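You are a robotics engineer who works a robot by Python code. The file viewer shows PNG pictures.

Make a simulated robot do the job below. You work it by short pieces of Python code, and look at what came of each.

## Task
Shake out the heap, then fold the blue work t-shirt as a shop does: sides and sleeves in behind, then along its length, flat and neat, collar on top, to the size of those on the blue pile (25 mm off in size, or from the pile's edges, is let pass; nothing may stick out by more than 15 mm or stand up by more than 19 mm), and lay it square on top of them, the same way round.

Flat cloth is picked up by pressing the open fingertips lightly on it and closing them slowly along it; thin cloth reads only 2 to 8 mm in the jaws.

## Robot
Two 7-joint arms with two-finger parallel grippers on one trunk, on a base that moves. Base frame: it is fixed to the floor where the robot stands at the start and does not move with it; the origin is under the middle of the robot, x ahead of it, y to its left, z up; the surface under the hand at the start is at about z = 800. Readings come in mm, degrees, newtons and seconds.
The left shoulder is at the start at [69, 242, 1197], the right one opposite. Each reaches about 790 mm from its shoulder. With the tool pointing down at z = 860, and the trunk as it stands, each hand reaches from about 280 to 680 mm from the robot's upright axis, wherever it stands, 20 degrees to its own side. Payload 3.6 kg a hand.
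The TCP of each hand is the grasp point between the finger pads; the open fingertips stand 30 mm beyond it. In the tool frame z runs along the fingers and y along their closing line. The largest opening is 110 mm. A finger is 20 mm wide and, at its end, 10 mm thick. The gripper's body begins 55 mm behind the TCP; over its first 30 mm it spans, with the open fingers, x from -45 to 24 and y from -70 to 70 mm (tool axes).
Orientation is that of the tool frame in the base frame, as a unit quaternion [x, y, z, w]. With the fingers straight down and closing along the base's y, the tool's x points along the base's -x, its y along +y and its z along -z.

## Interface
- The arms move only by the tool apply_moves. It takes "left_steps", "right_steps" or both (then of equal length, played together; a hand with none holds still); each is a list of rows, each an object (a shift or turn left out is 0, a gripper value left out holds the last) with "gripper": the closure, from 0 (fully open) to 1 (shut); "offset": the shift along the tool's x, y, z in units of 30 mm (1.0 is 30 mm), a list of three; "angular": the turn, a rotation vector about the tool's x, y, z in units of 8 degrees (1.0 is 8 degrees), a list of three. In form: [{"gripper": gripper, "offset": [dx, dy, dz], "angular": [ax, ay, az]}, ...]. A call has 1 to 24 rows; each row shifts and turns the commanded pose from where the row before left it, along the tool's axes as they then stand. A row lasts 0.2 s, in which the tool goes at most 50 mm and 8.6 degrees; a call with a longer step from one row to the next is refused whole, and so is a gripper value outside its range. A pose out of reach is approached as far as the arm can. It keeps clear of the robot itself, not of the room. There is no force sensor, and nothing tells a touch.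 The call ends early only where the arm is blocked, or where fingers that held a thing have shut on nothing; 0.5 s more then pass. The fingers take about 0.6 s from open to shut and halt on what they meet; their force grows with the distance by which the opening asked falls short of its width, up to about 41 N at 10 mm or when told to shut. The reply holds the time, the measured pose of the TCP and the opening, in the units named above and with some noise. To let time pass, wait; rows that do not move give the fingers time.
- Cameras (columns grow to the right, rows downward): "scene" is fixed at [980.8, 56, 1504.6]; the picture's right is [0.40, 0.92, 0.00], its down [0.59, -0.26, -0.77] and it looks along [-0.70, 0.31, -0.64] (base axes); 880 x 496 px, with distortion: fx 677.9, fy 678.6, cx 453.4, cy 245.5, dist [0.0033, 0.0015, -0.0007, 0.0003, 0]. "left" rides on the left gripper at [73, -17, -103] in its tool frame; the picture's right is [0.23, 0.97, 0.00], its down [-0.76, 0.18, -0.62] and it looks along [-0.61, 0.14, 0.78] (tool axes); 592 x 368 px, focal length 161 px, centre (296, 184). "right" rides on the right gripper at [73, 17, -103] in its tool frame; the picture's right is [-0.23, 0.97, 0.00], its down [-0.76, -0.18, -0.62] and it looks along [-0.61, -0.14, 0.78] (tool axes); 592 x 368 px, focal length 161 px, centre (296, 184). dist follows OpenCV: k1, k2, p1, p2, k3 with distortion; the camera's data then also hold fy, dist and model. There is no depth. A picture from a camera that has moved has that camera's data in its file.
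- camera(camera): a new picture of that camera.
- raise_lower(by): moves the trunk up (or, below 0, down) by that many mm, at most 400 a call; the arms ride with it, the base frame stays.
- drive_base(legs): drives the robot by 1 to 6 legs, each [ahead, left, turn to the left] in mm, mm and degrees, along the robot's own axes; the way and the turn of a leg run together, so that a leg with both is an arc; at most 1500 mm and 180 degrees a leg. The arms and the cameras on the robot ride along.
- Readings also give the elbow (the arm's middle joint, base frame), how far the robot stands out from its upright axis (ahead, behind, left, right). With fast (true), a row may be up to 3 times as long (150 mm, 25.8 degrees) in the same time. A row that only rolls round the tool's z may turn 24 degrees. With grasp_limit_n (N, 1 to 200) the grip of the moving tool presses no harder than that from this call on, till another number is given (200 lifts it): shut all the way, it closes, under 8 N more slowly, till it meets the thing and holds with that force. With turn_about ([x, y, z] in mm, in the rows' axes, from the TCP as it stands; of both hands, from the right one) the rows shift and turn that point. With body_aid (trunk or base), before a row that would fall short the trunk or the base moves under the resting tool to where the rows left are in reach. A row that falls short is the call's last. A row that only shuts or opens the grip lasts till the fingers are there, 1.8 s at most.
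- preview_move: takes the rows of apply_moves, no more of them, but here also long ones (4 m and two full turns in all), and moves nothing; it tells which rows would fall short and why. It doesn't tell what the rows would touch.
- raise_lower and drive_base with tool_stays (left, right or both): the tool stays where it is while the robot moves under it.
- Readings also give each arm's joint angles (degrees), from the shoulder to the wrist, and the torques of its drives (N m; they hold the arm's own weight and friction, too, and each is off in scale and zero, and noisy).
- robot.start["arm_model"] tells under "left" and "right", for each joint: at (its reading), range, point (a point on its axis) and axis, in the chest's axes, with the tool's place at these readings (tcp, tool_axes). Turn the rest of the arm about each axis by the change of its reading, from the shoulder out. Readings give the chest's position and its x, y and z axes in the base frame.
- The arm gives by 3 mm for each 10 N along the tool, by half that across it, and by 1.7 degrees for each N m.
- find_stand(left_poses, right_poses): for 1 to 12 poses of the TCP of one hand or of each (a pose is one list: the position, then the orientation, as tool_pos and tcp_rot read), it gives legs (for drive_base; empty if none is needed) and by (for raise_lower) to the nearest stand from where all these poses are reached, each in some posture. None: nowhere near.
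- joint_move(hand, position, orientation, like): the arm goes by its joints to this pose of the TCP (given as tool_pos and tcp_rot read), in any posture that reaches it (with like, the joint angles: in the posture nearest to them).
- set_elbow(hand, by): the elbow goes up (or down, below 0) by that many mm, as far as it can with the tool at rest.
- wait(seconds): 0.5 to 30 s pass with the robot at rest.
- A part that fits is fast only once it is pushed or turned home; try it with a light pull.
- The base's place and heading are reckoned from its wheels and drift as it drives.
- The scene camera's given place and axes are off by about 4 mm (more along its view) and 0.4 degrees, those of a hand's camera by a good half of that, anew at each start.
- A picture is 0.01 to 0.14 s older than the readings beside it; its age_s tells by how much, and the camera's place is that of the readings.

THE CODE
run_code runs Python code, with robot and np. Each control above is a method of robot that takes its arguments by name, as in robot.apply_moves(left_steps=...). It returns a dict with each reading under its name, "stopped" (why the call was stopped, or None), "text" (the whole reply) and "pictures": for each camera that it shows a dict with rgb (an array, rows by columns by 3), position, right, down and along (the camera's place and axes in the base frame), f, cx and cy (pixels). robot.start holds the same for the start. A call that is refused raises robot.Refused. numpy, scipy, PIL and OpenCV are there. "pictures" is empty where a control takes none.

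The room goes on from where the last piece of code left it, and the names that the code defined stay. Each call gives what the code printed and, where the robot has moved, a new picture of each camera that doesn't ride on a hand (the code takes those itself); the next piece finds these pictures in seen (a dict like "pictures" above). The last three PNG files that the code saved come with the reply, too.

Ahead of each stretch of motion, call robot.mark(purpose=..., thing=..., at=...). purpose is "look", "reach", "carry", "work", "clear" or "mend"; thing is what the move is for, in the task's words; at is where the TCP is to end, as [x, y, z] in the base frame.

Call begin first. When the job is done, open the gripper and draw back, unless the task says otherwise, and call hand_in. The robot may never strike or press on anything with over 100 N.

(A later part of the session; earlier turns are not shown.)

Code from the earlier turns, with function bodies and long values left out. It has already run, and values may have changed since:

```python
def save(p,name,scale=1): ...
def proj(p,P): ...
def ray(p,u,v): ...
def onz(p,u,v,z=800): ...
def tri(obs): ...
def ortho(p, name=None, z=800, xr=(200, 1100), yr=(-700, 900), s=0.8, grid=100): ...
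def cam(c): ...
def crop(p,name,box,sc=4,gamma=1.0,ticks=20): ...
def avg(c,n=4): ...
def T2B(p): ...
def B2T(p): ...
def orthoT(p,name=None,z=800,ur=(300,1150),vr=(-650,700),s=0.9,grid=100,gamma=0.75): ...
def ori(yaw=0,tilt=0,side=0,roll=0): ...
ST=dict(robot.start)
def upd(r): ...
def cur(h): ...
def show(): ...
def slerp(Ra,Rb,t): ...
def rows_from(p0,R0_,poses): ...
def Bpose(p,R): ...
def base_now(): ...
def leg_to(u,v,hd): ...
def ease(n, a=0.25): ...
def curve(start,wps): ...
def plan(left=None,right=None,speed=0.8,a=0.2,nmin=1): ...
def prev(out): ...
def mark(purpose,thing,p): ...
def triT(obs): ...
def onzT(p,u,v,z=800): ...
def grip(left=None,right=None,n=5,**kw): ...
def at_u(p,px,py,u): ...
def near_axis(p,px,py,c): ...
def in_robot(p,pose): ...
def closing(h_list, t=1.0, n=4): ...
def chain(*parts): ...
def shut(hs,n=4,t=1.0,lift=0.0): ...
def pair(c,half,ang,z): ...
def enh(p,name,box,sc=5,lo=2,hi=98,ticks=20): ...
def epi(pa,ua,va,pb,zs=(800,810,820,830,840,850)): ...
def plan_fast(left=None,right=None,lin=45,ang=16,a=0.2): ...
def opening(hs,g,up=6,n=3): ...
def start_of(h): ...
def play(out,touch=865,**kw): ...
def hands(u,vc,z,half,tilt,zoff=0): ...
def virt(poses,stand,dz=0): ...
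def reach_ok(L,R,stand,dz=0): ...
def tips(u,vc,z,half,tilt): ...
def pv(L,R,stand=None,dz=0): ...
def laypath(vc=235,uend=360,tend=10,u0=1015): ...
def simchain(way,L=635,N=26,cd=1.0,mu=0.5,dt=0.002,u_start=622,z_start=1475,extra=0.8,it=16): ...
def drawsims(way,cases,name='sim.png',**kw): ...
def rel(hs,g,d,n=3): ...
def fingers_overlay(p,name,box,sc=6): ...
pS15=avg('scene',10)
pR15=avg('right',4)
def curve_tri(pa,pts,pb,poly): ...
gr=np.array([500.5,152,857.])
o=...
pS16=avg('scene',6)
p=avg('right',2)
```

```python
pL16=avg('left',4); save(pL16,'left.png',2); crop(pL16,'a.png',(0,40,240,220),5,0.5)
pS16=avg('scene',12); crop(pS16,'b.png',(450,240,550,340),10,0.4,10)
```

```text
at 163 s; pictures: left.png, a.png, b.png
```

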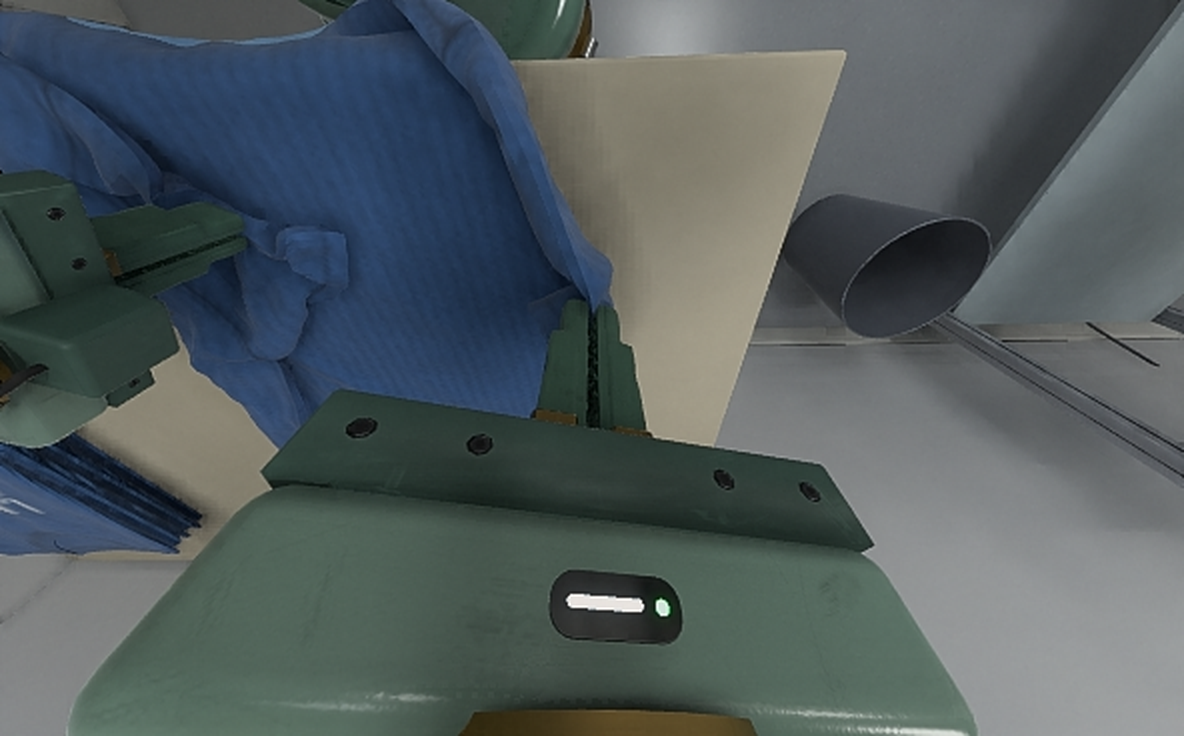

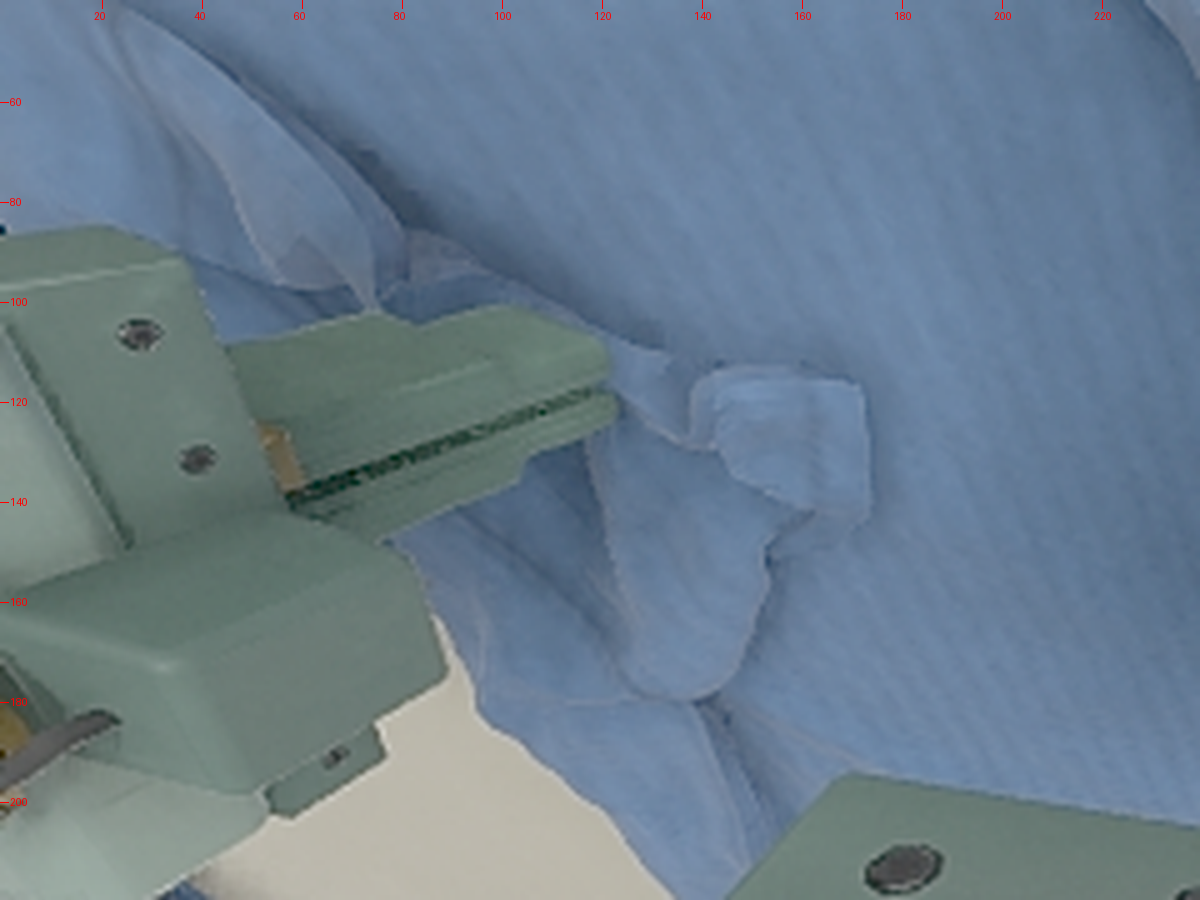

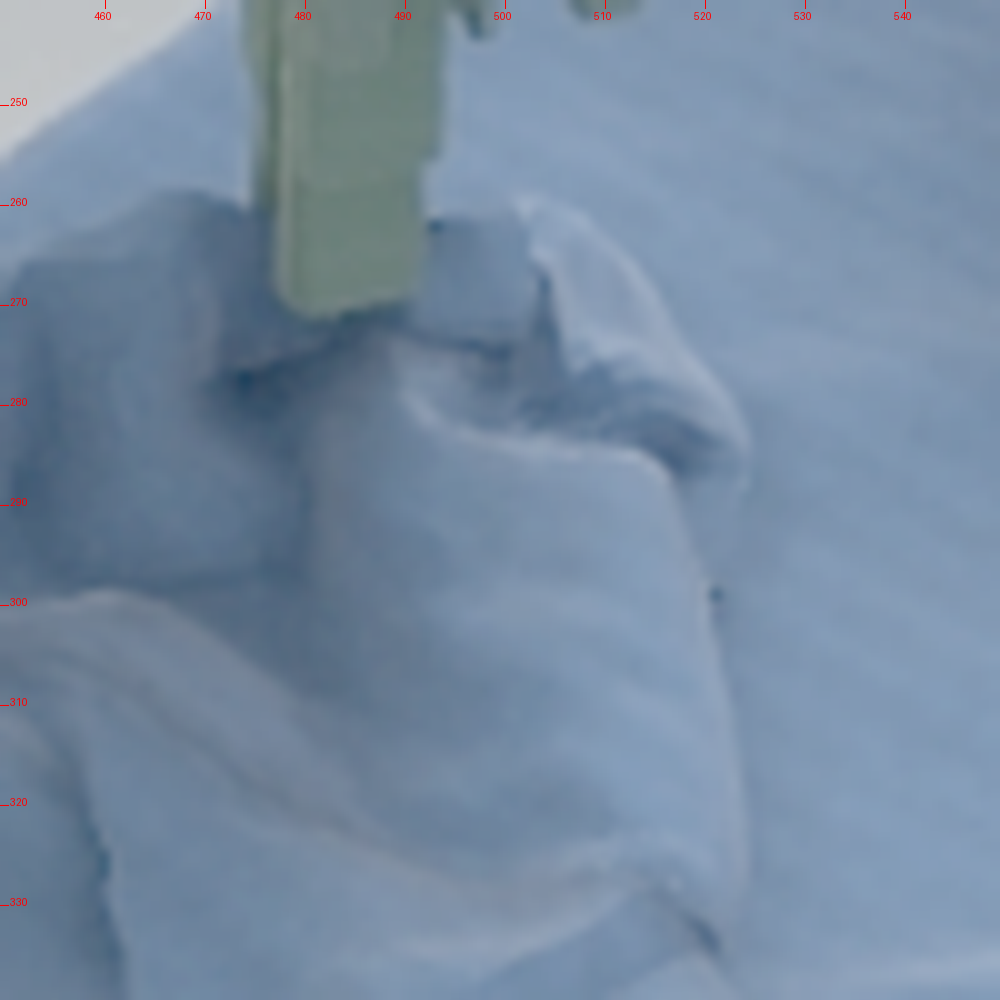

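```python
print(triT([(pS16,502,259),(pL16,141,116)]),triT([(pS16,524,284),(pL16,173,143)]),triT([(pS16,512,264),(pL16,171,117)]))
tr=np.array([468,283,925.])
o=chain(lambda:rel(['right'],0.72,[0,3,2],3),lambda:plan(right=[([445,255,912],ori(58,0)),(tr,ori(50,0),0.65)],speed=0.6))
print(len(o['right']),prev(o))
mark('mend','the crumpled cuff of the right sleeve',tr)
play(o); show()
pS17=avg('scene',10);pR17=avg('right',4);pL17=avg('left',4)
crop(pS17,'a.png',(420,230,560,350),8.5,0.4,10)
crop(pR17,'b.png',(180,0,420,200),5,0.5)
crop(pL17,'c.png',(40,50,240,200),6,0.5)
```

```text
(array([448.2, 275.8, 833.8]), array([4.3, 4.3])) (array([494.5, 276.9, 809.7]), array([1.8, 1.8])) (array([454.5, 296.9, 812.7]), array([2.2, 2.2]))
6 every row is in reach
left [465.  474.8 949.6] z [ 0.  0. -1.] y [0.26 0.97 0.  ] gap 2.1 q [ 38.  52. -77. 113.  75. -90.  74.] elb [ 317.  705. 1232.]
right [468.3 283.  925.8] z [ 0.  0. -1.] y [-0.76  0.64 -0.  ] gap 38.5 q [ 46.   3. -89.  81.  75. -99.  62.] elb [ 403.    6. 1175.]
base [154.5 232.1] 0.1 chest [ 164.  234. 1399.] trunk [-512.0, 251.0] t 165.1 stopped None
at 165 s; pictures: scene, a.png, b.png, c.png
```

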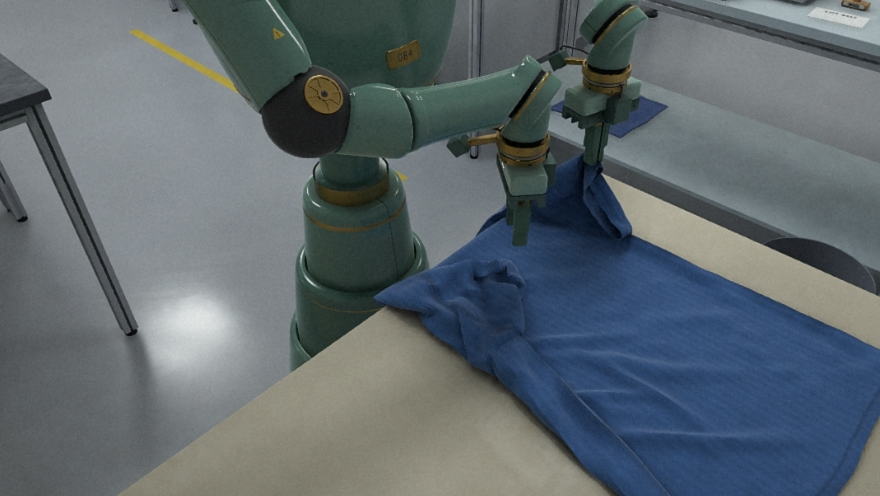

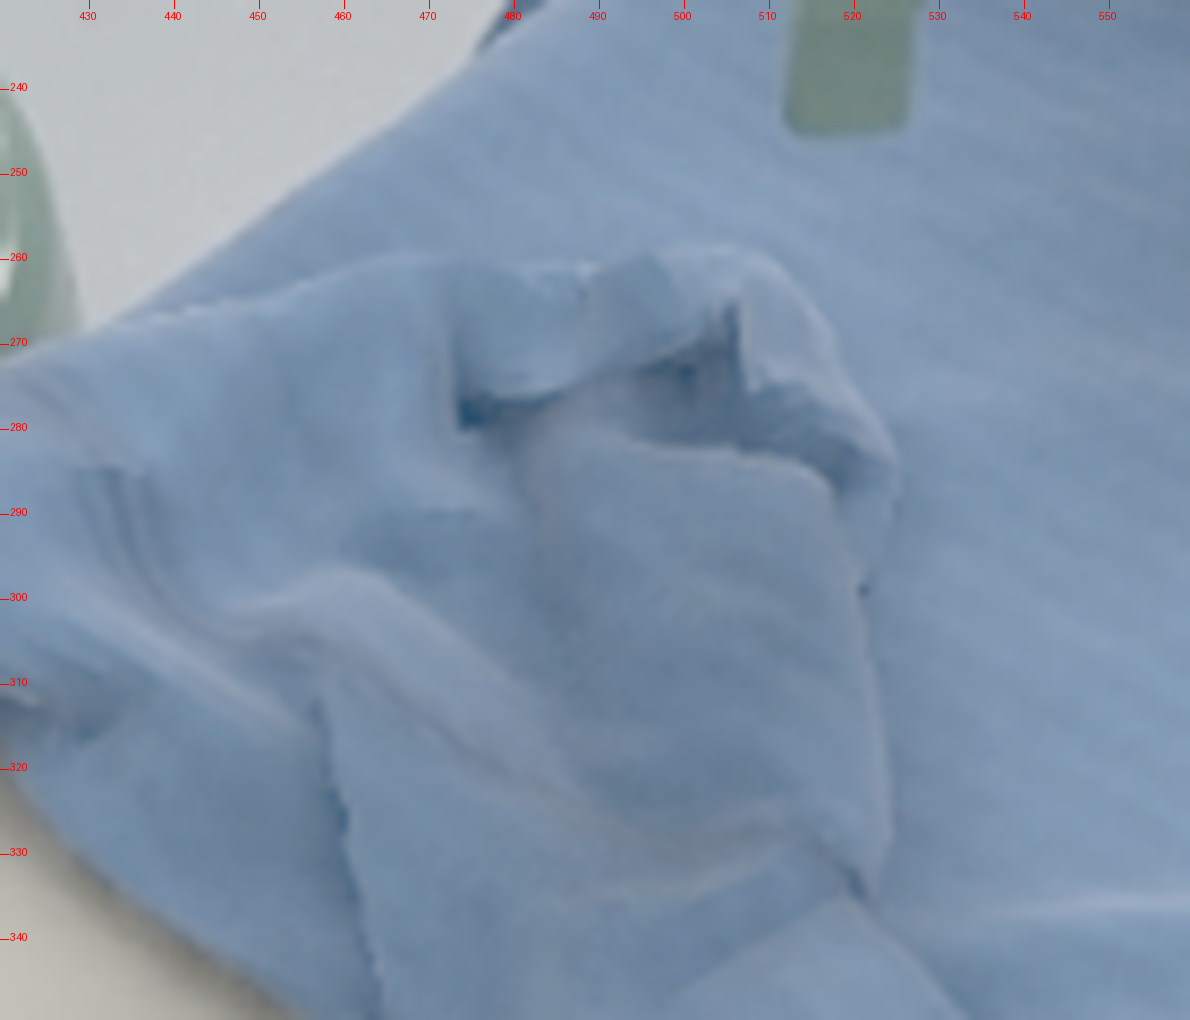

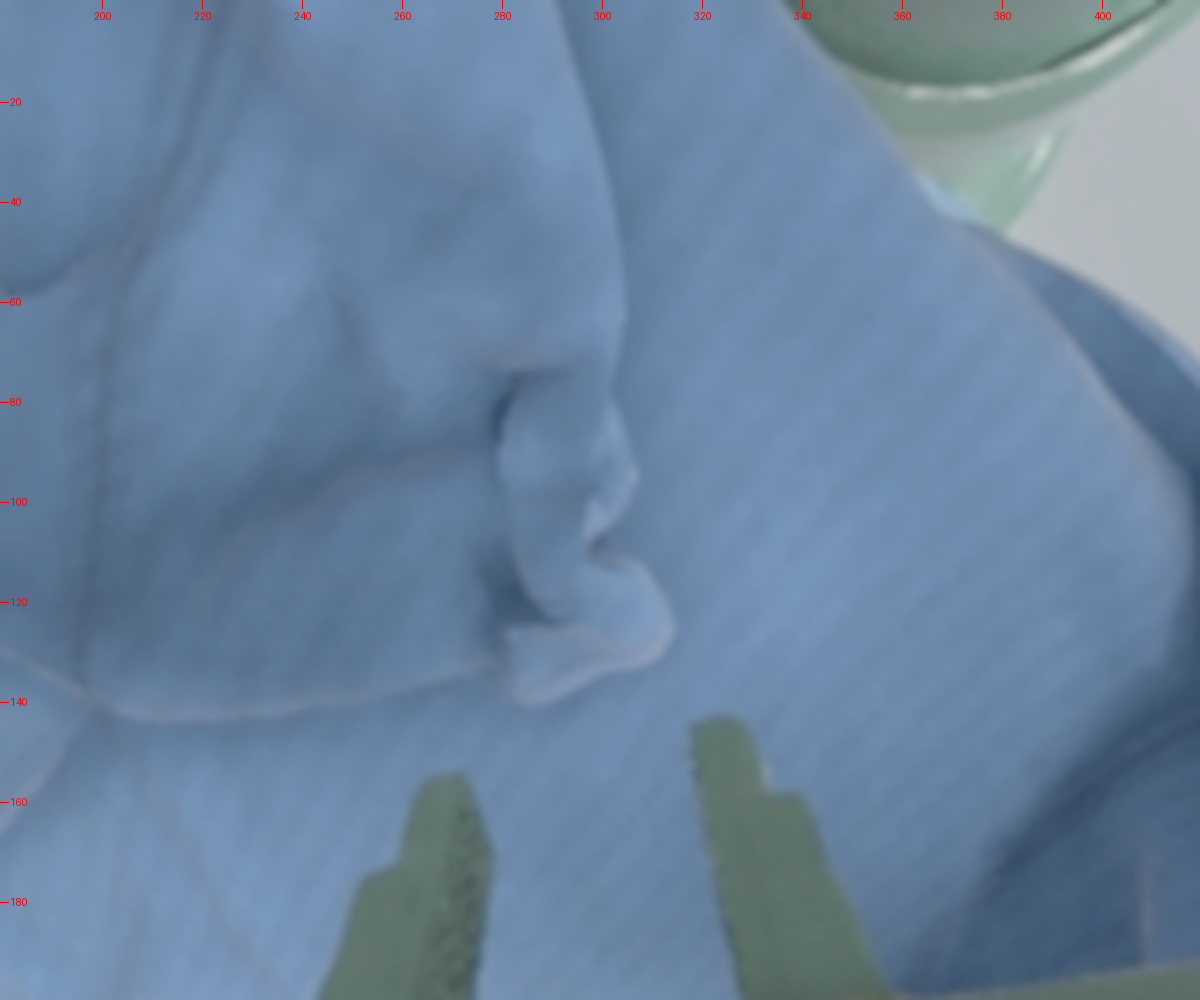

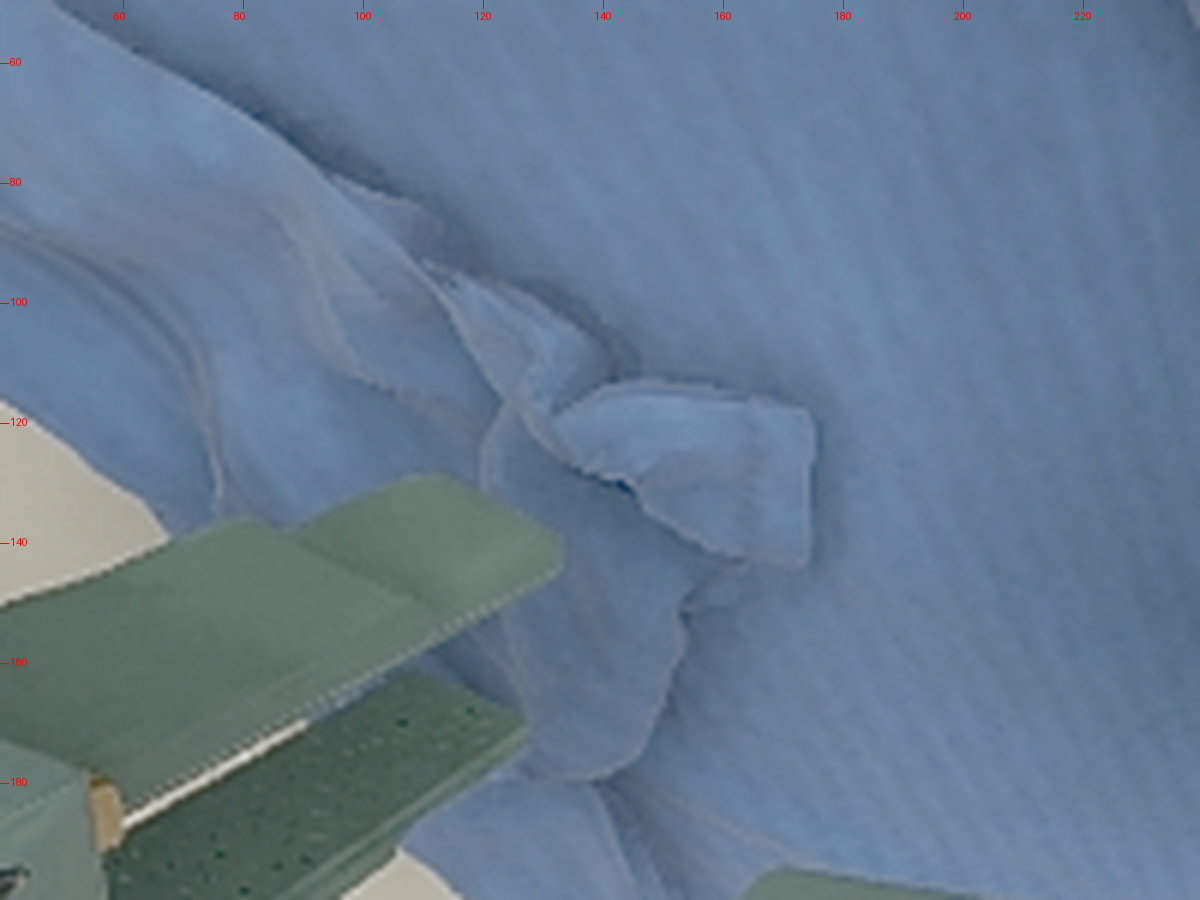

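```python
print(triT([(pS17,511,261),(pL17,175,118),(pR17,314,126)]),triT([(pS17,525,284),(pL17,174,144),(pR17,285,140)]),triT([(pS17,506,265),(pR17,292,124)]))
print(onzT(pR17,314,126,812),onzT(pR17,285,140,810),onzT(pR17,305,112,825))
```

```text
(array([453.1, 300.2, 814.2]), array([0.9, 1. , 0.7])) (array([495. , 279. , 810.1]), array([2.2, 2.2, 1.8])) (array([464. , 271.9, 831.7]), array([0.6, 0.6]))
[453.7 300.1 812. ] [494.  280.5 810. ] [444.7 276.8 825. ]
at 165 s; pictures: none, as the robot has not moved
```

```python
gr=np.array([456.5,286,844.]);Rg=ori(65,0)
o=chain(lambda:plan(right=[(gr+[0,0,35],Rg,0.66),(gr,Rg,0.66)],speed=0.5),lambda:shut(['right'],n=1))
mark('mend','the crumpled cuff of the right sleeve',gr)
play(o); print(ST['left_finger_gap'],ST['right_finger_gap'])
o=plan(right=[([466,285,890],ori(62,0)),([478,268,940],ori(58,0))],speed=0.4)
if ST['right_finger_gap']>1:
    mark('work','draw the right sleeve flat over the back',[478,268,940])
    play(o); show()
pS17=avg('scene',6)
crop(pS17,'a.png',(370,180,640,400),4.5,0.45,20)
p=avg('left',2); crop(p,'c.png',(0,20,260,220),4.5,0.5)
```

```text
2.1 2.8
left [464.8 474.7 949.7] z [ 0.  0. -1.] y [0.26 0.97 0.  ] gap 2.1 q [ 38.  52. -77. 113.  75. -90.  74.] elb [ 317.  705. 1232.]
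right [477.9 267.9 940. ] z [-0. -0. -1.] y [-0.85  0.53  0.  ] gap 2.8 q [  49.    6.  -89.   84.   79. -100.   54.] elb [ 414.   -9. 1185.]
base [154.5 232.1] 0.1 chest [ 164.  234. 1398.] trunk [-512.0, 251.0] t 168.8 stopped None
at 169 s; pictures: scene, a.png, c.png
```

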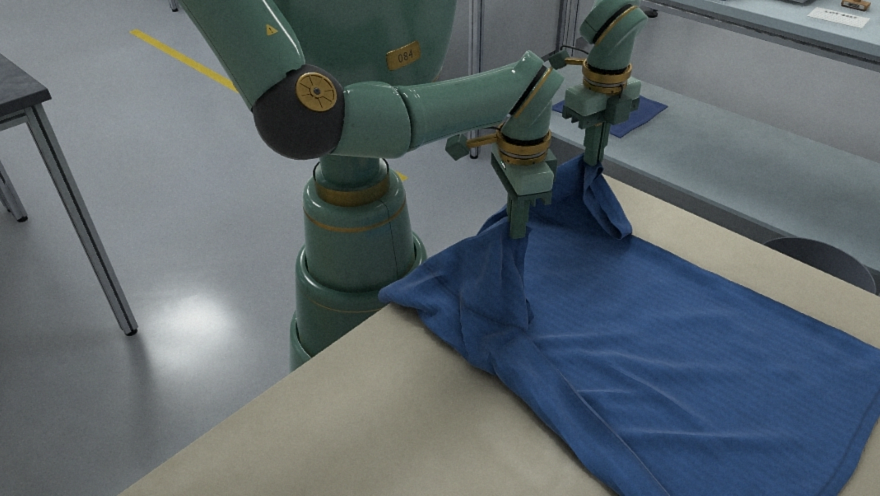

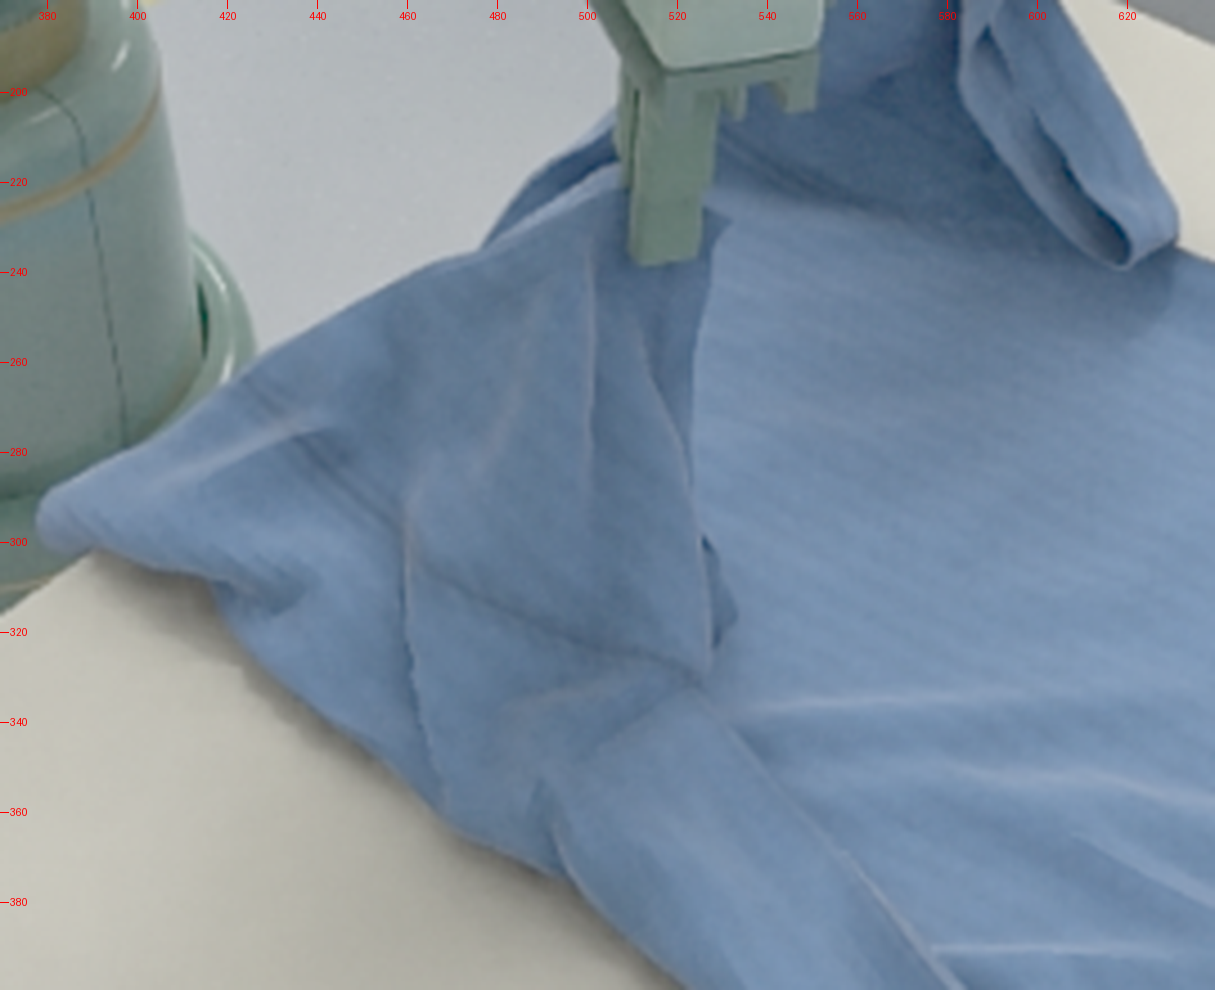

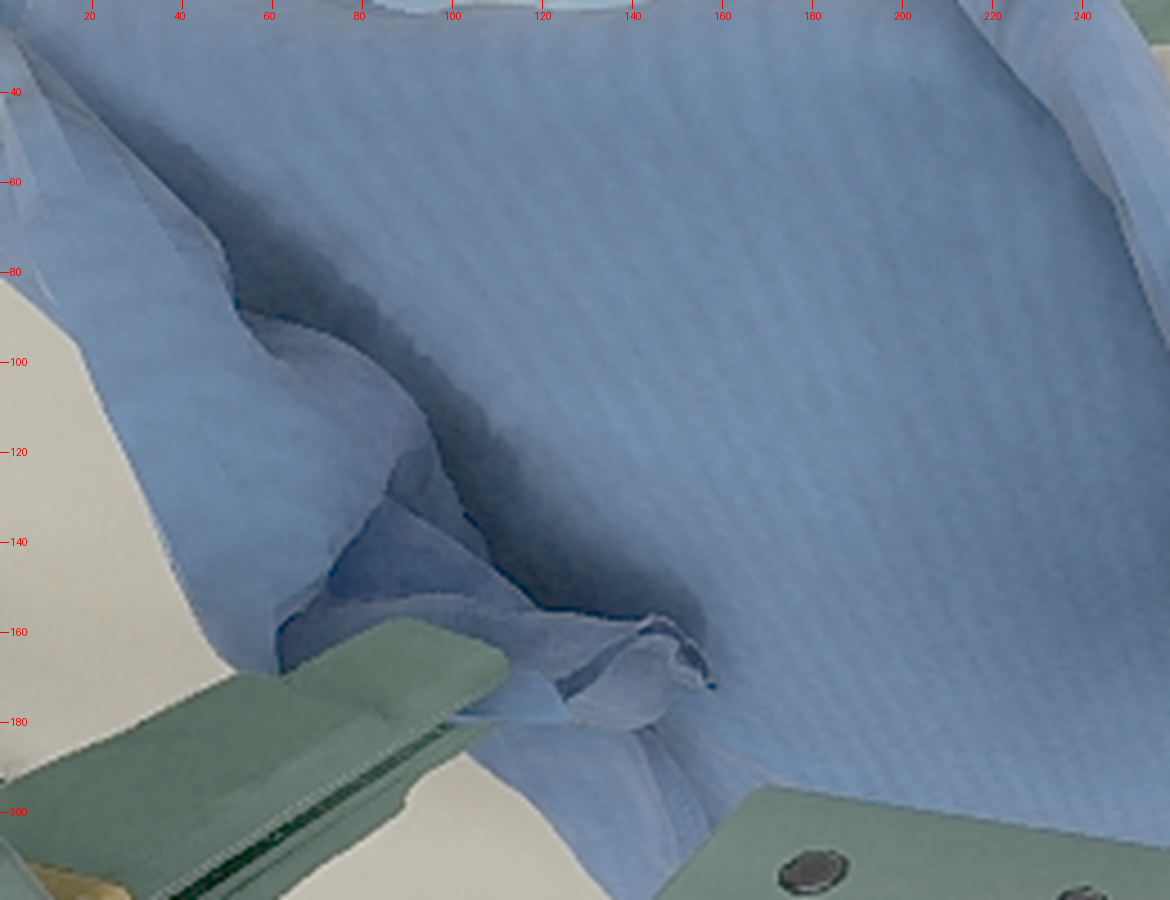

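```python
o=plan(right=[([503,280,925],ori(56,0)),([497,300,885],ori(55,0)),([480,308,848],ori(55,0))],speed=0.3)
mark('work','draw the right sleeve flat over the back',[480,308,848])
play(o); show()
pS17=avg('scene',6)
crop(pS17,'a.png',(370,180,640,400),4.5,0.45,20)
p=avg('left',2); crop(p,'b.png',(0,20,260,220),4.5,0.5)
orthoT(pS17,'c.png',z=808,ur=(280,1000),vr=(-100,580),s=1.5,grid=50,gamma=0.55)
```

```text
left [464.9 474.6 949.7] z [ 0.  0. -1.] y [0.26 0.97 0.  ] gap 2.1 q [ 38.  52. -77. 113.  75. -90.  74.] elb [ 317.  705. 1232.]
right [480.2 308.3 847.4] z [ 0. -0. -1.] y [-0.82  0.57 -0.  ] gap 2.8 q [ 41.  -9. -91.  53.  67. -81.  40.] elb [ 378.   69. 1164.]
base [154.5 232.1] 0.1 chest [ 164.  234. 1398.] trunk [-512.0, 251.0] t 171.4 stopped None
at 171 s; pictures: scene, a.png, b.png, c.png
```

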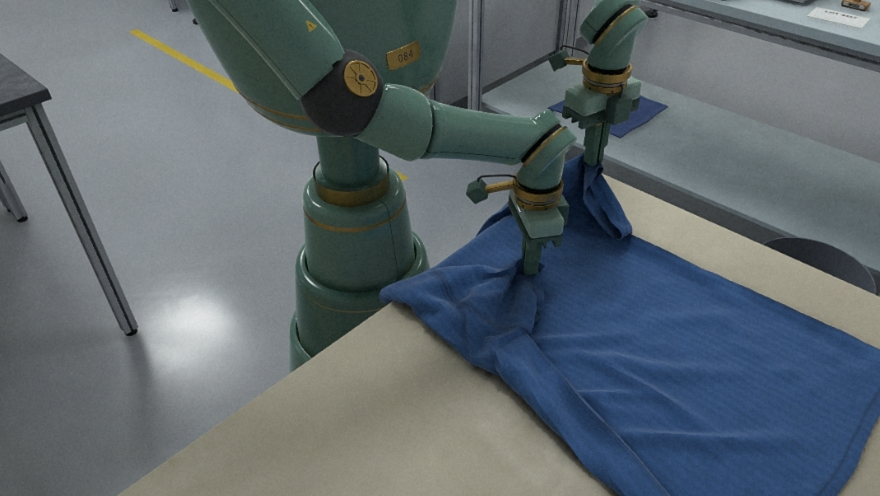

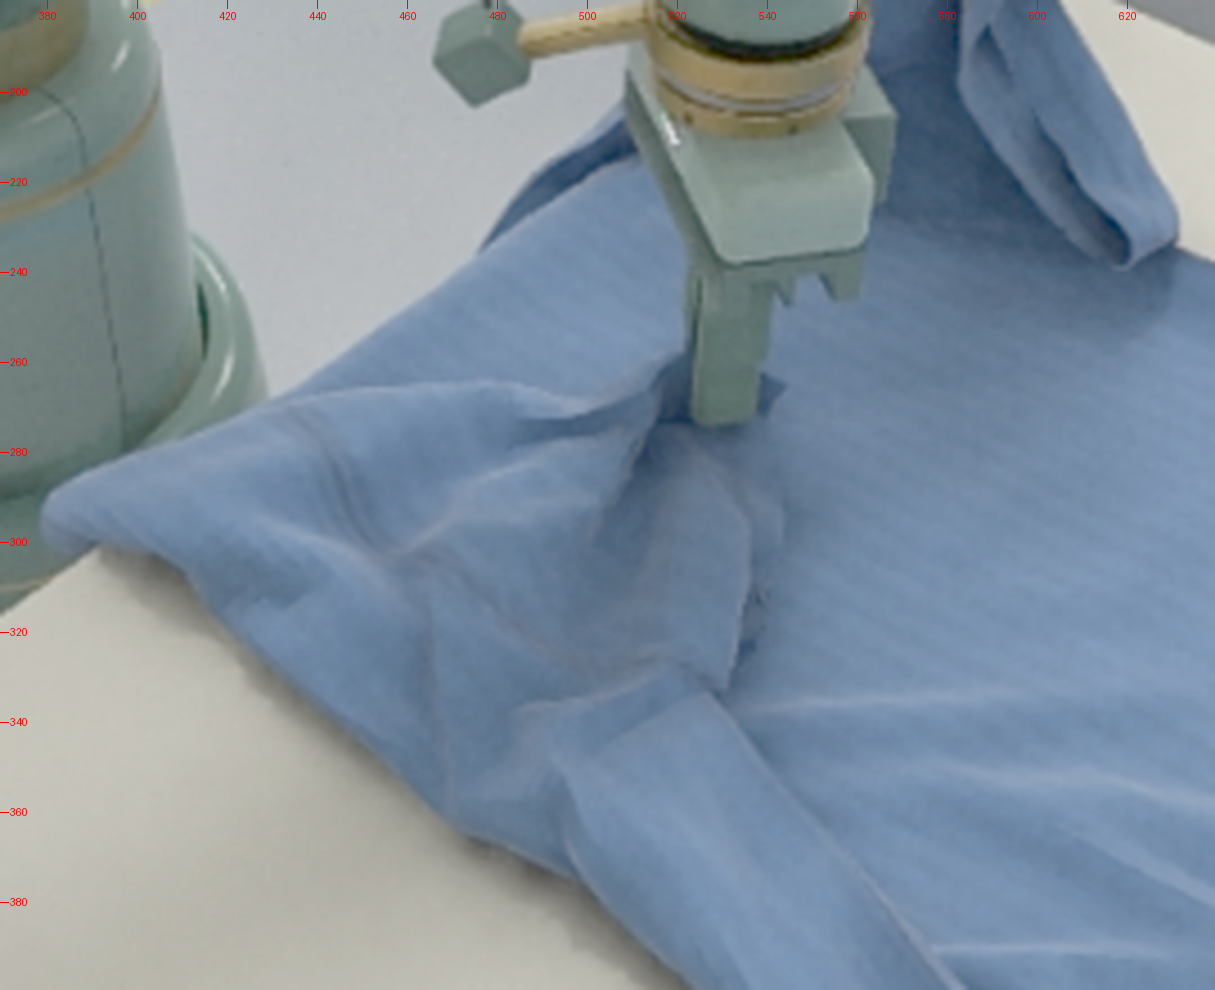

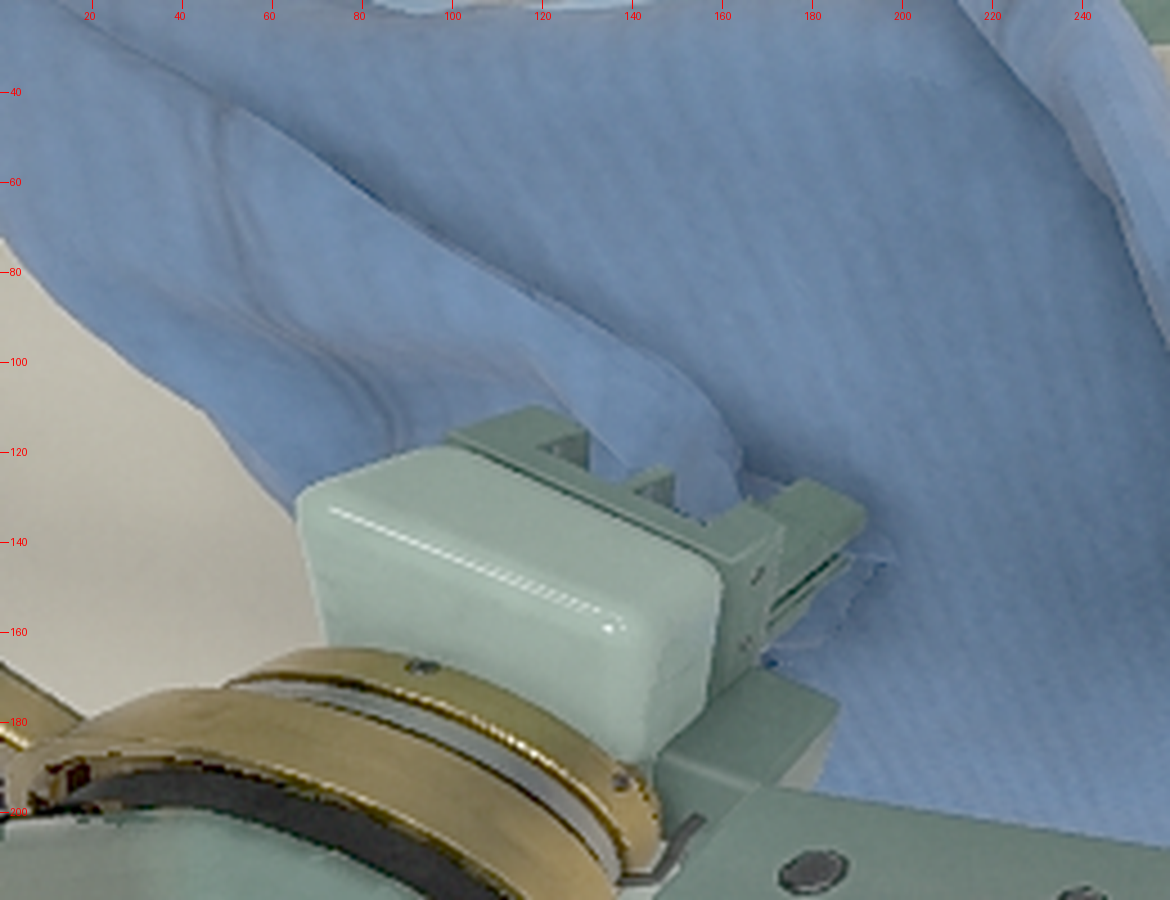

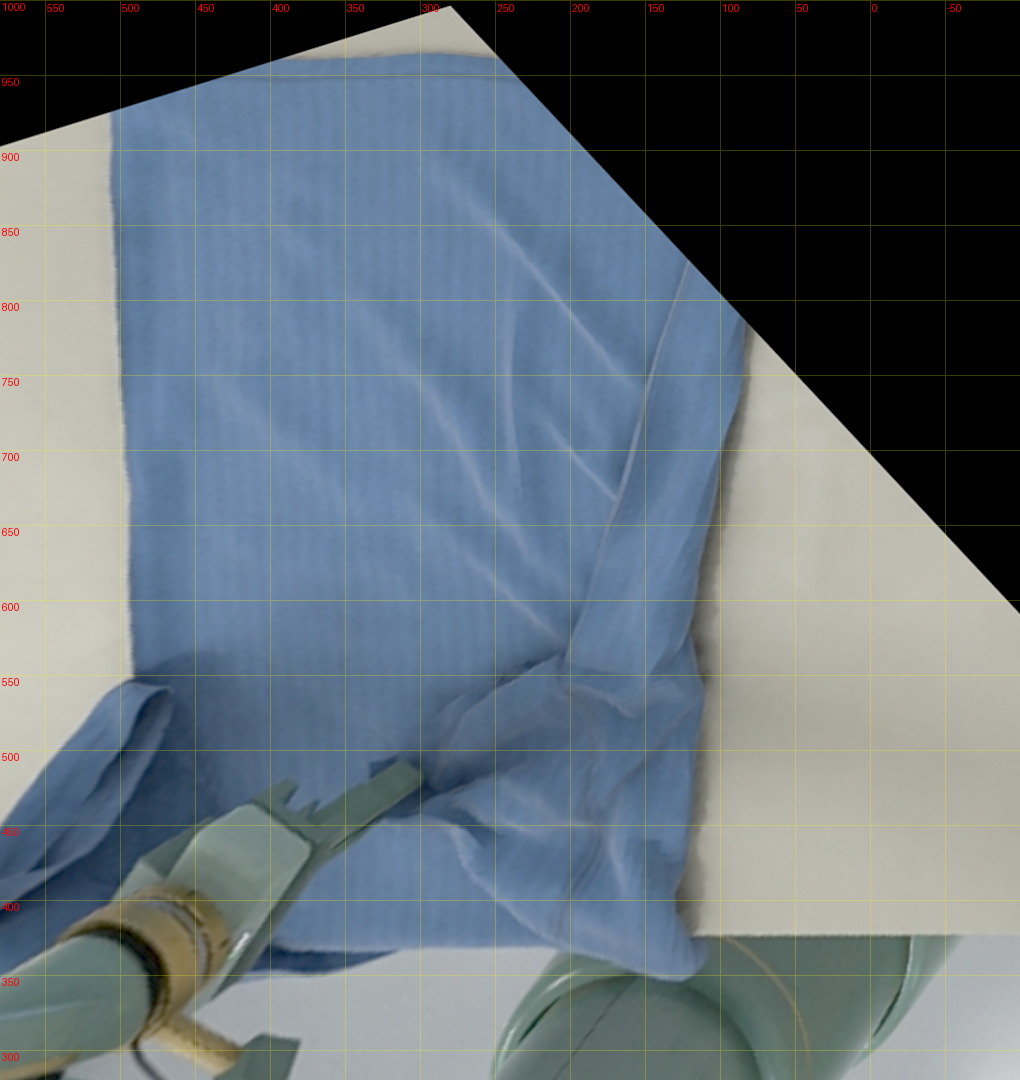

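```python
o=chain(lambda:plan(right=[([482,320,845],ori(55,0))],speed=0.2),lambda:rel(['right'],0.72,[-10,8,1],3),
        lambda:plan(right=[([472,322,900],ori(52,0)),([490,150,960],ori(25,0)),([520,0,960],ori(0,0))],speed=0.85))
print(len(o['right']),prev(o))
mark('clear','the right sleeve of the t-shirt',[520,0,960])
play(o); show()
o=plan(left=[([468,440,1000],ori(-20,0)),([475,385,1012],ori(-30,0)),([485,300,960],ori(-45,0)),([492,245,905],ori(-53,0)),([482,220,865],ori(-55,0))],speed=0.45)
print(len(o['left']),prev(o))
pS18=avg('scene',6)
crop(pS18,'a.png',(370,140,660,400),4.2,0.45,20)
```

```text
18 every row is in reach
left [464.9 474.5 949.8] z [ 0.  0. -1.] y [0.26 0.97 0.  ] gap 2.1 q [ 38.  52. -77. 113.  75. -90.  74.] elb [ 317.  705. 1232.]
right [5.195e+02 1.000e-01 9.592e+02] z [ 0.01  0.   -1.  ] y [0. 1. 0.] gap 30.8 q [ 43.  47. -74. 104.  81. -92.  84.] elb [ 344. -218. 1229.]
base [154.5 232.1] 0.1 chest [ 164.  233. 1399.] trunk [-512.0, 251.0] t 175.5 stopped None
16 every row is in reach
at 175 s; pictures: scene, a.png
```

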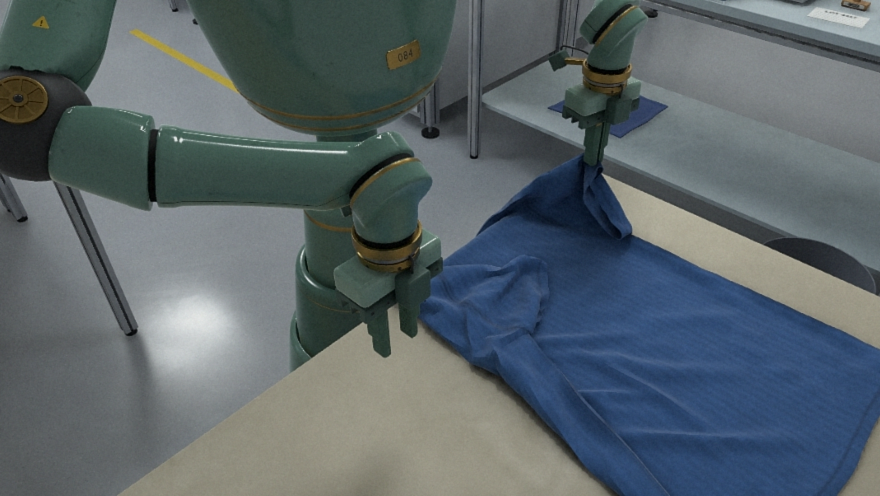

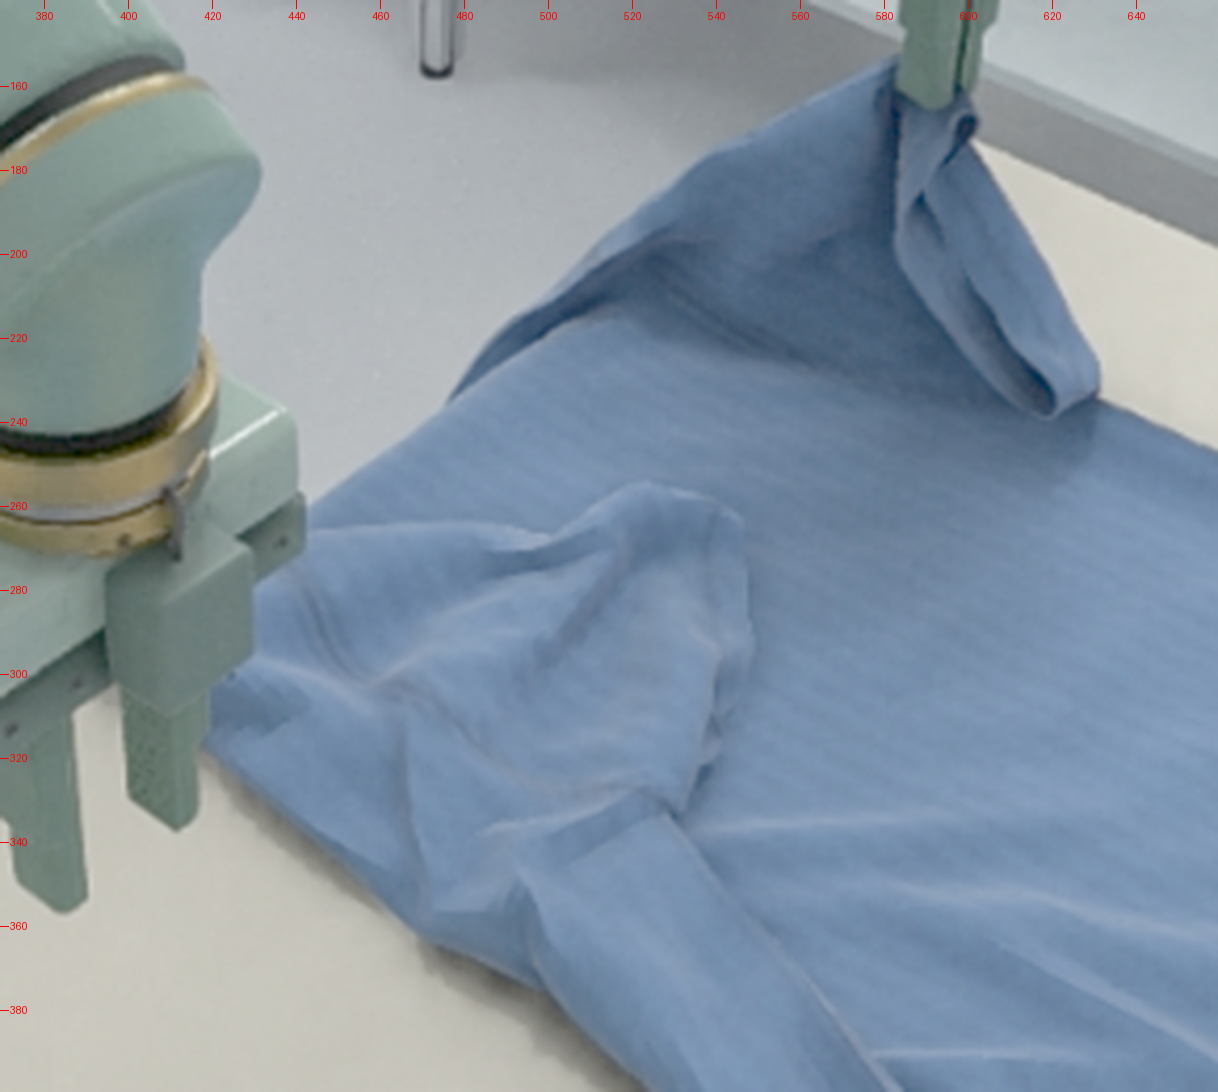

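```python
o=plan(left=[([475,435,985],ori(-20,0)),([485,380,995],ori(-30,0)),([497,300,950],ori(-45,0)),([497,245,900],ori(-53,0)),([485,218,868],ori(-55,0))],speed=0.45)
mark('work','fold the left sleeve and side in behind',[485,218,868])
play(o); show()
pS18=avg('scene',6)
crop(pS18,'a.png',(370,140,700,400),3.8,0.45,20)
orthoT(pS18,'c.png',z=808,ur=(280,1000),vr=(-100,580),s=1.5,grid=50,gamma=0.55)
p=avg('right',3); save(p,'right.png',2)
```

```text
left [485.5 217.9 867.2] z [-0.  0. -1.] y [0.82 0.58 0.  ] gap 2.1 q [ 41.   4. -87.  71.  68. -88.  43.] elb [ 385.  470. 1158.]
right [5.195e+02 2.000e-01 9.591e+02] z [ 0.01  0.   -1.  ] y [-0.  1.  0.] gap 30.8 q [ 43.  47. -74. 104.  81. -92.  84.] elb [ 345. -217. 1229.]
base [154.5 232.1] 0.1 chest [ 164.  233. 1399.] trunk [-512.0, 251.0] t 178.7 stopped None
at 180 s; pictures: scene, a.png, c.png, right.png
```

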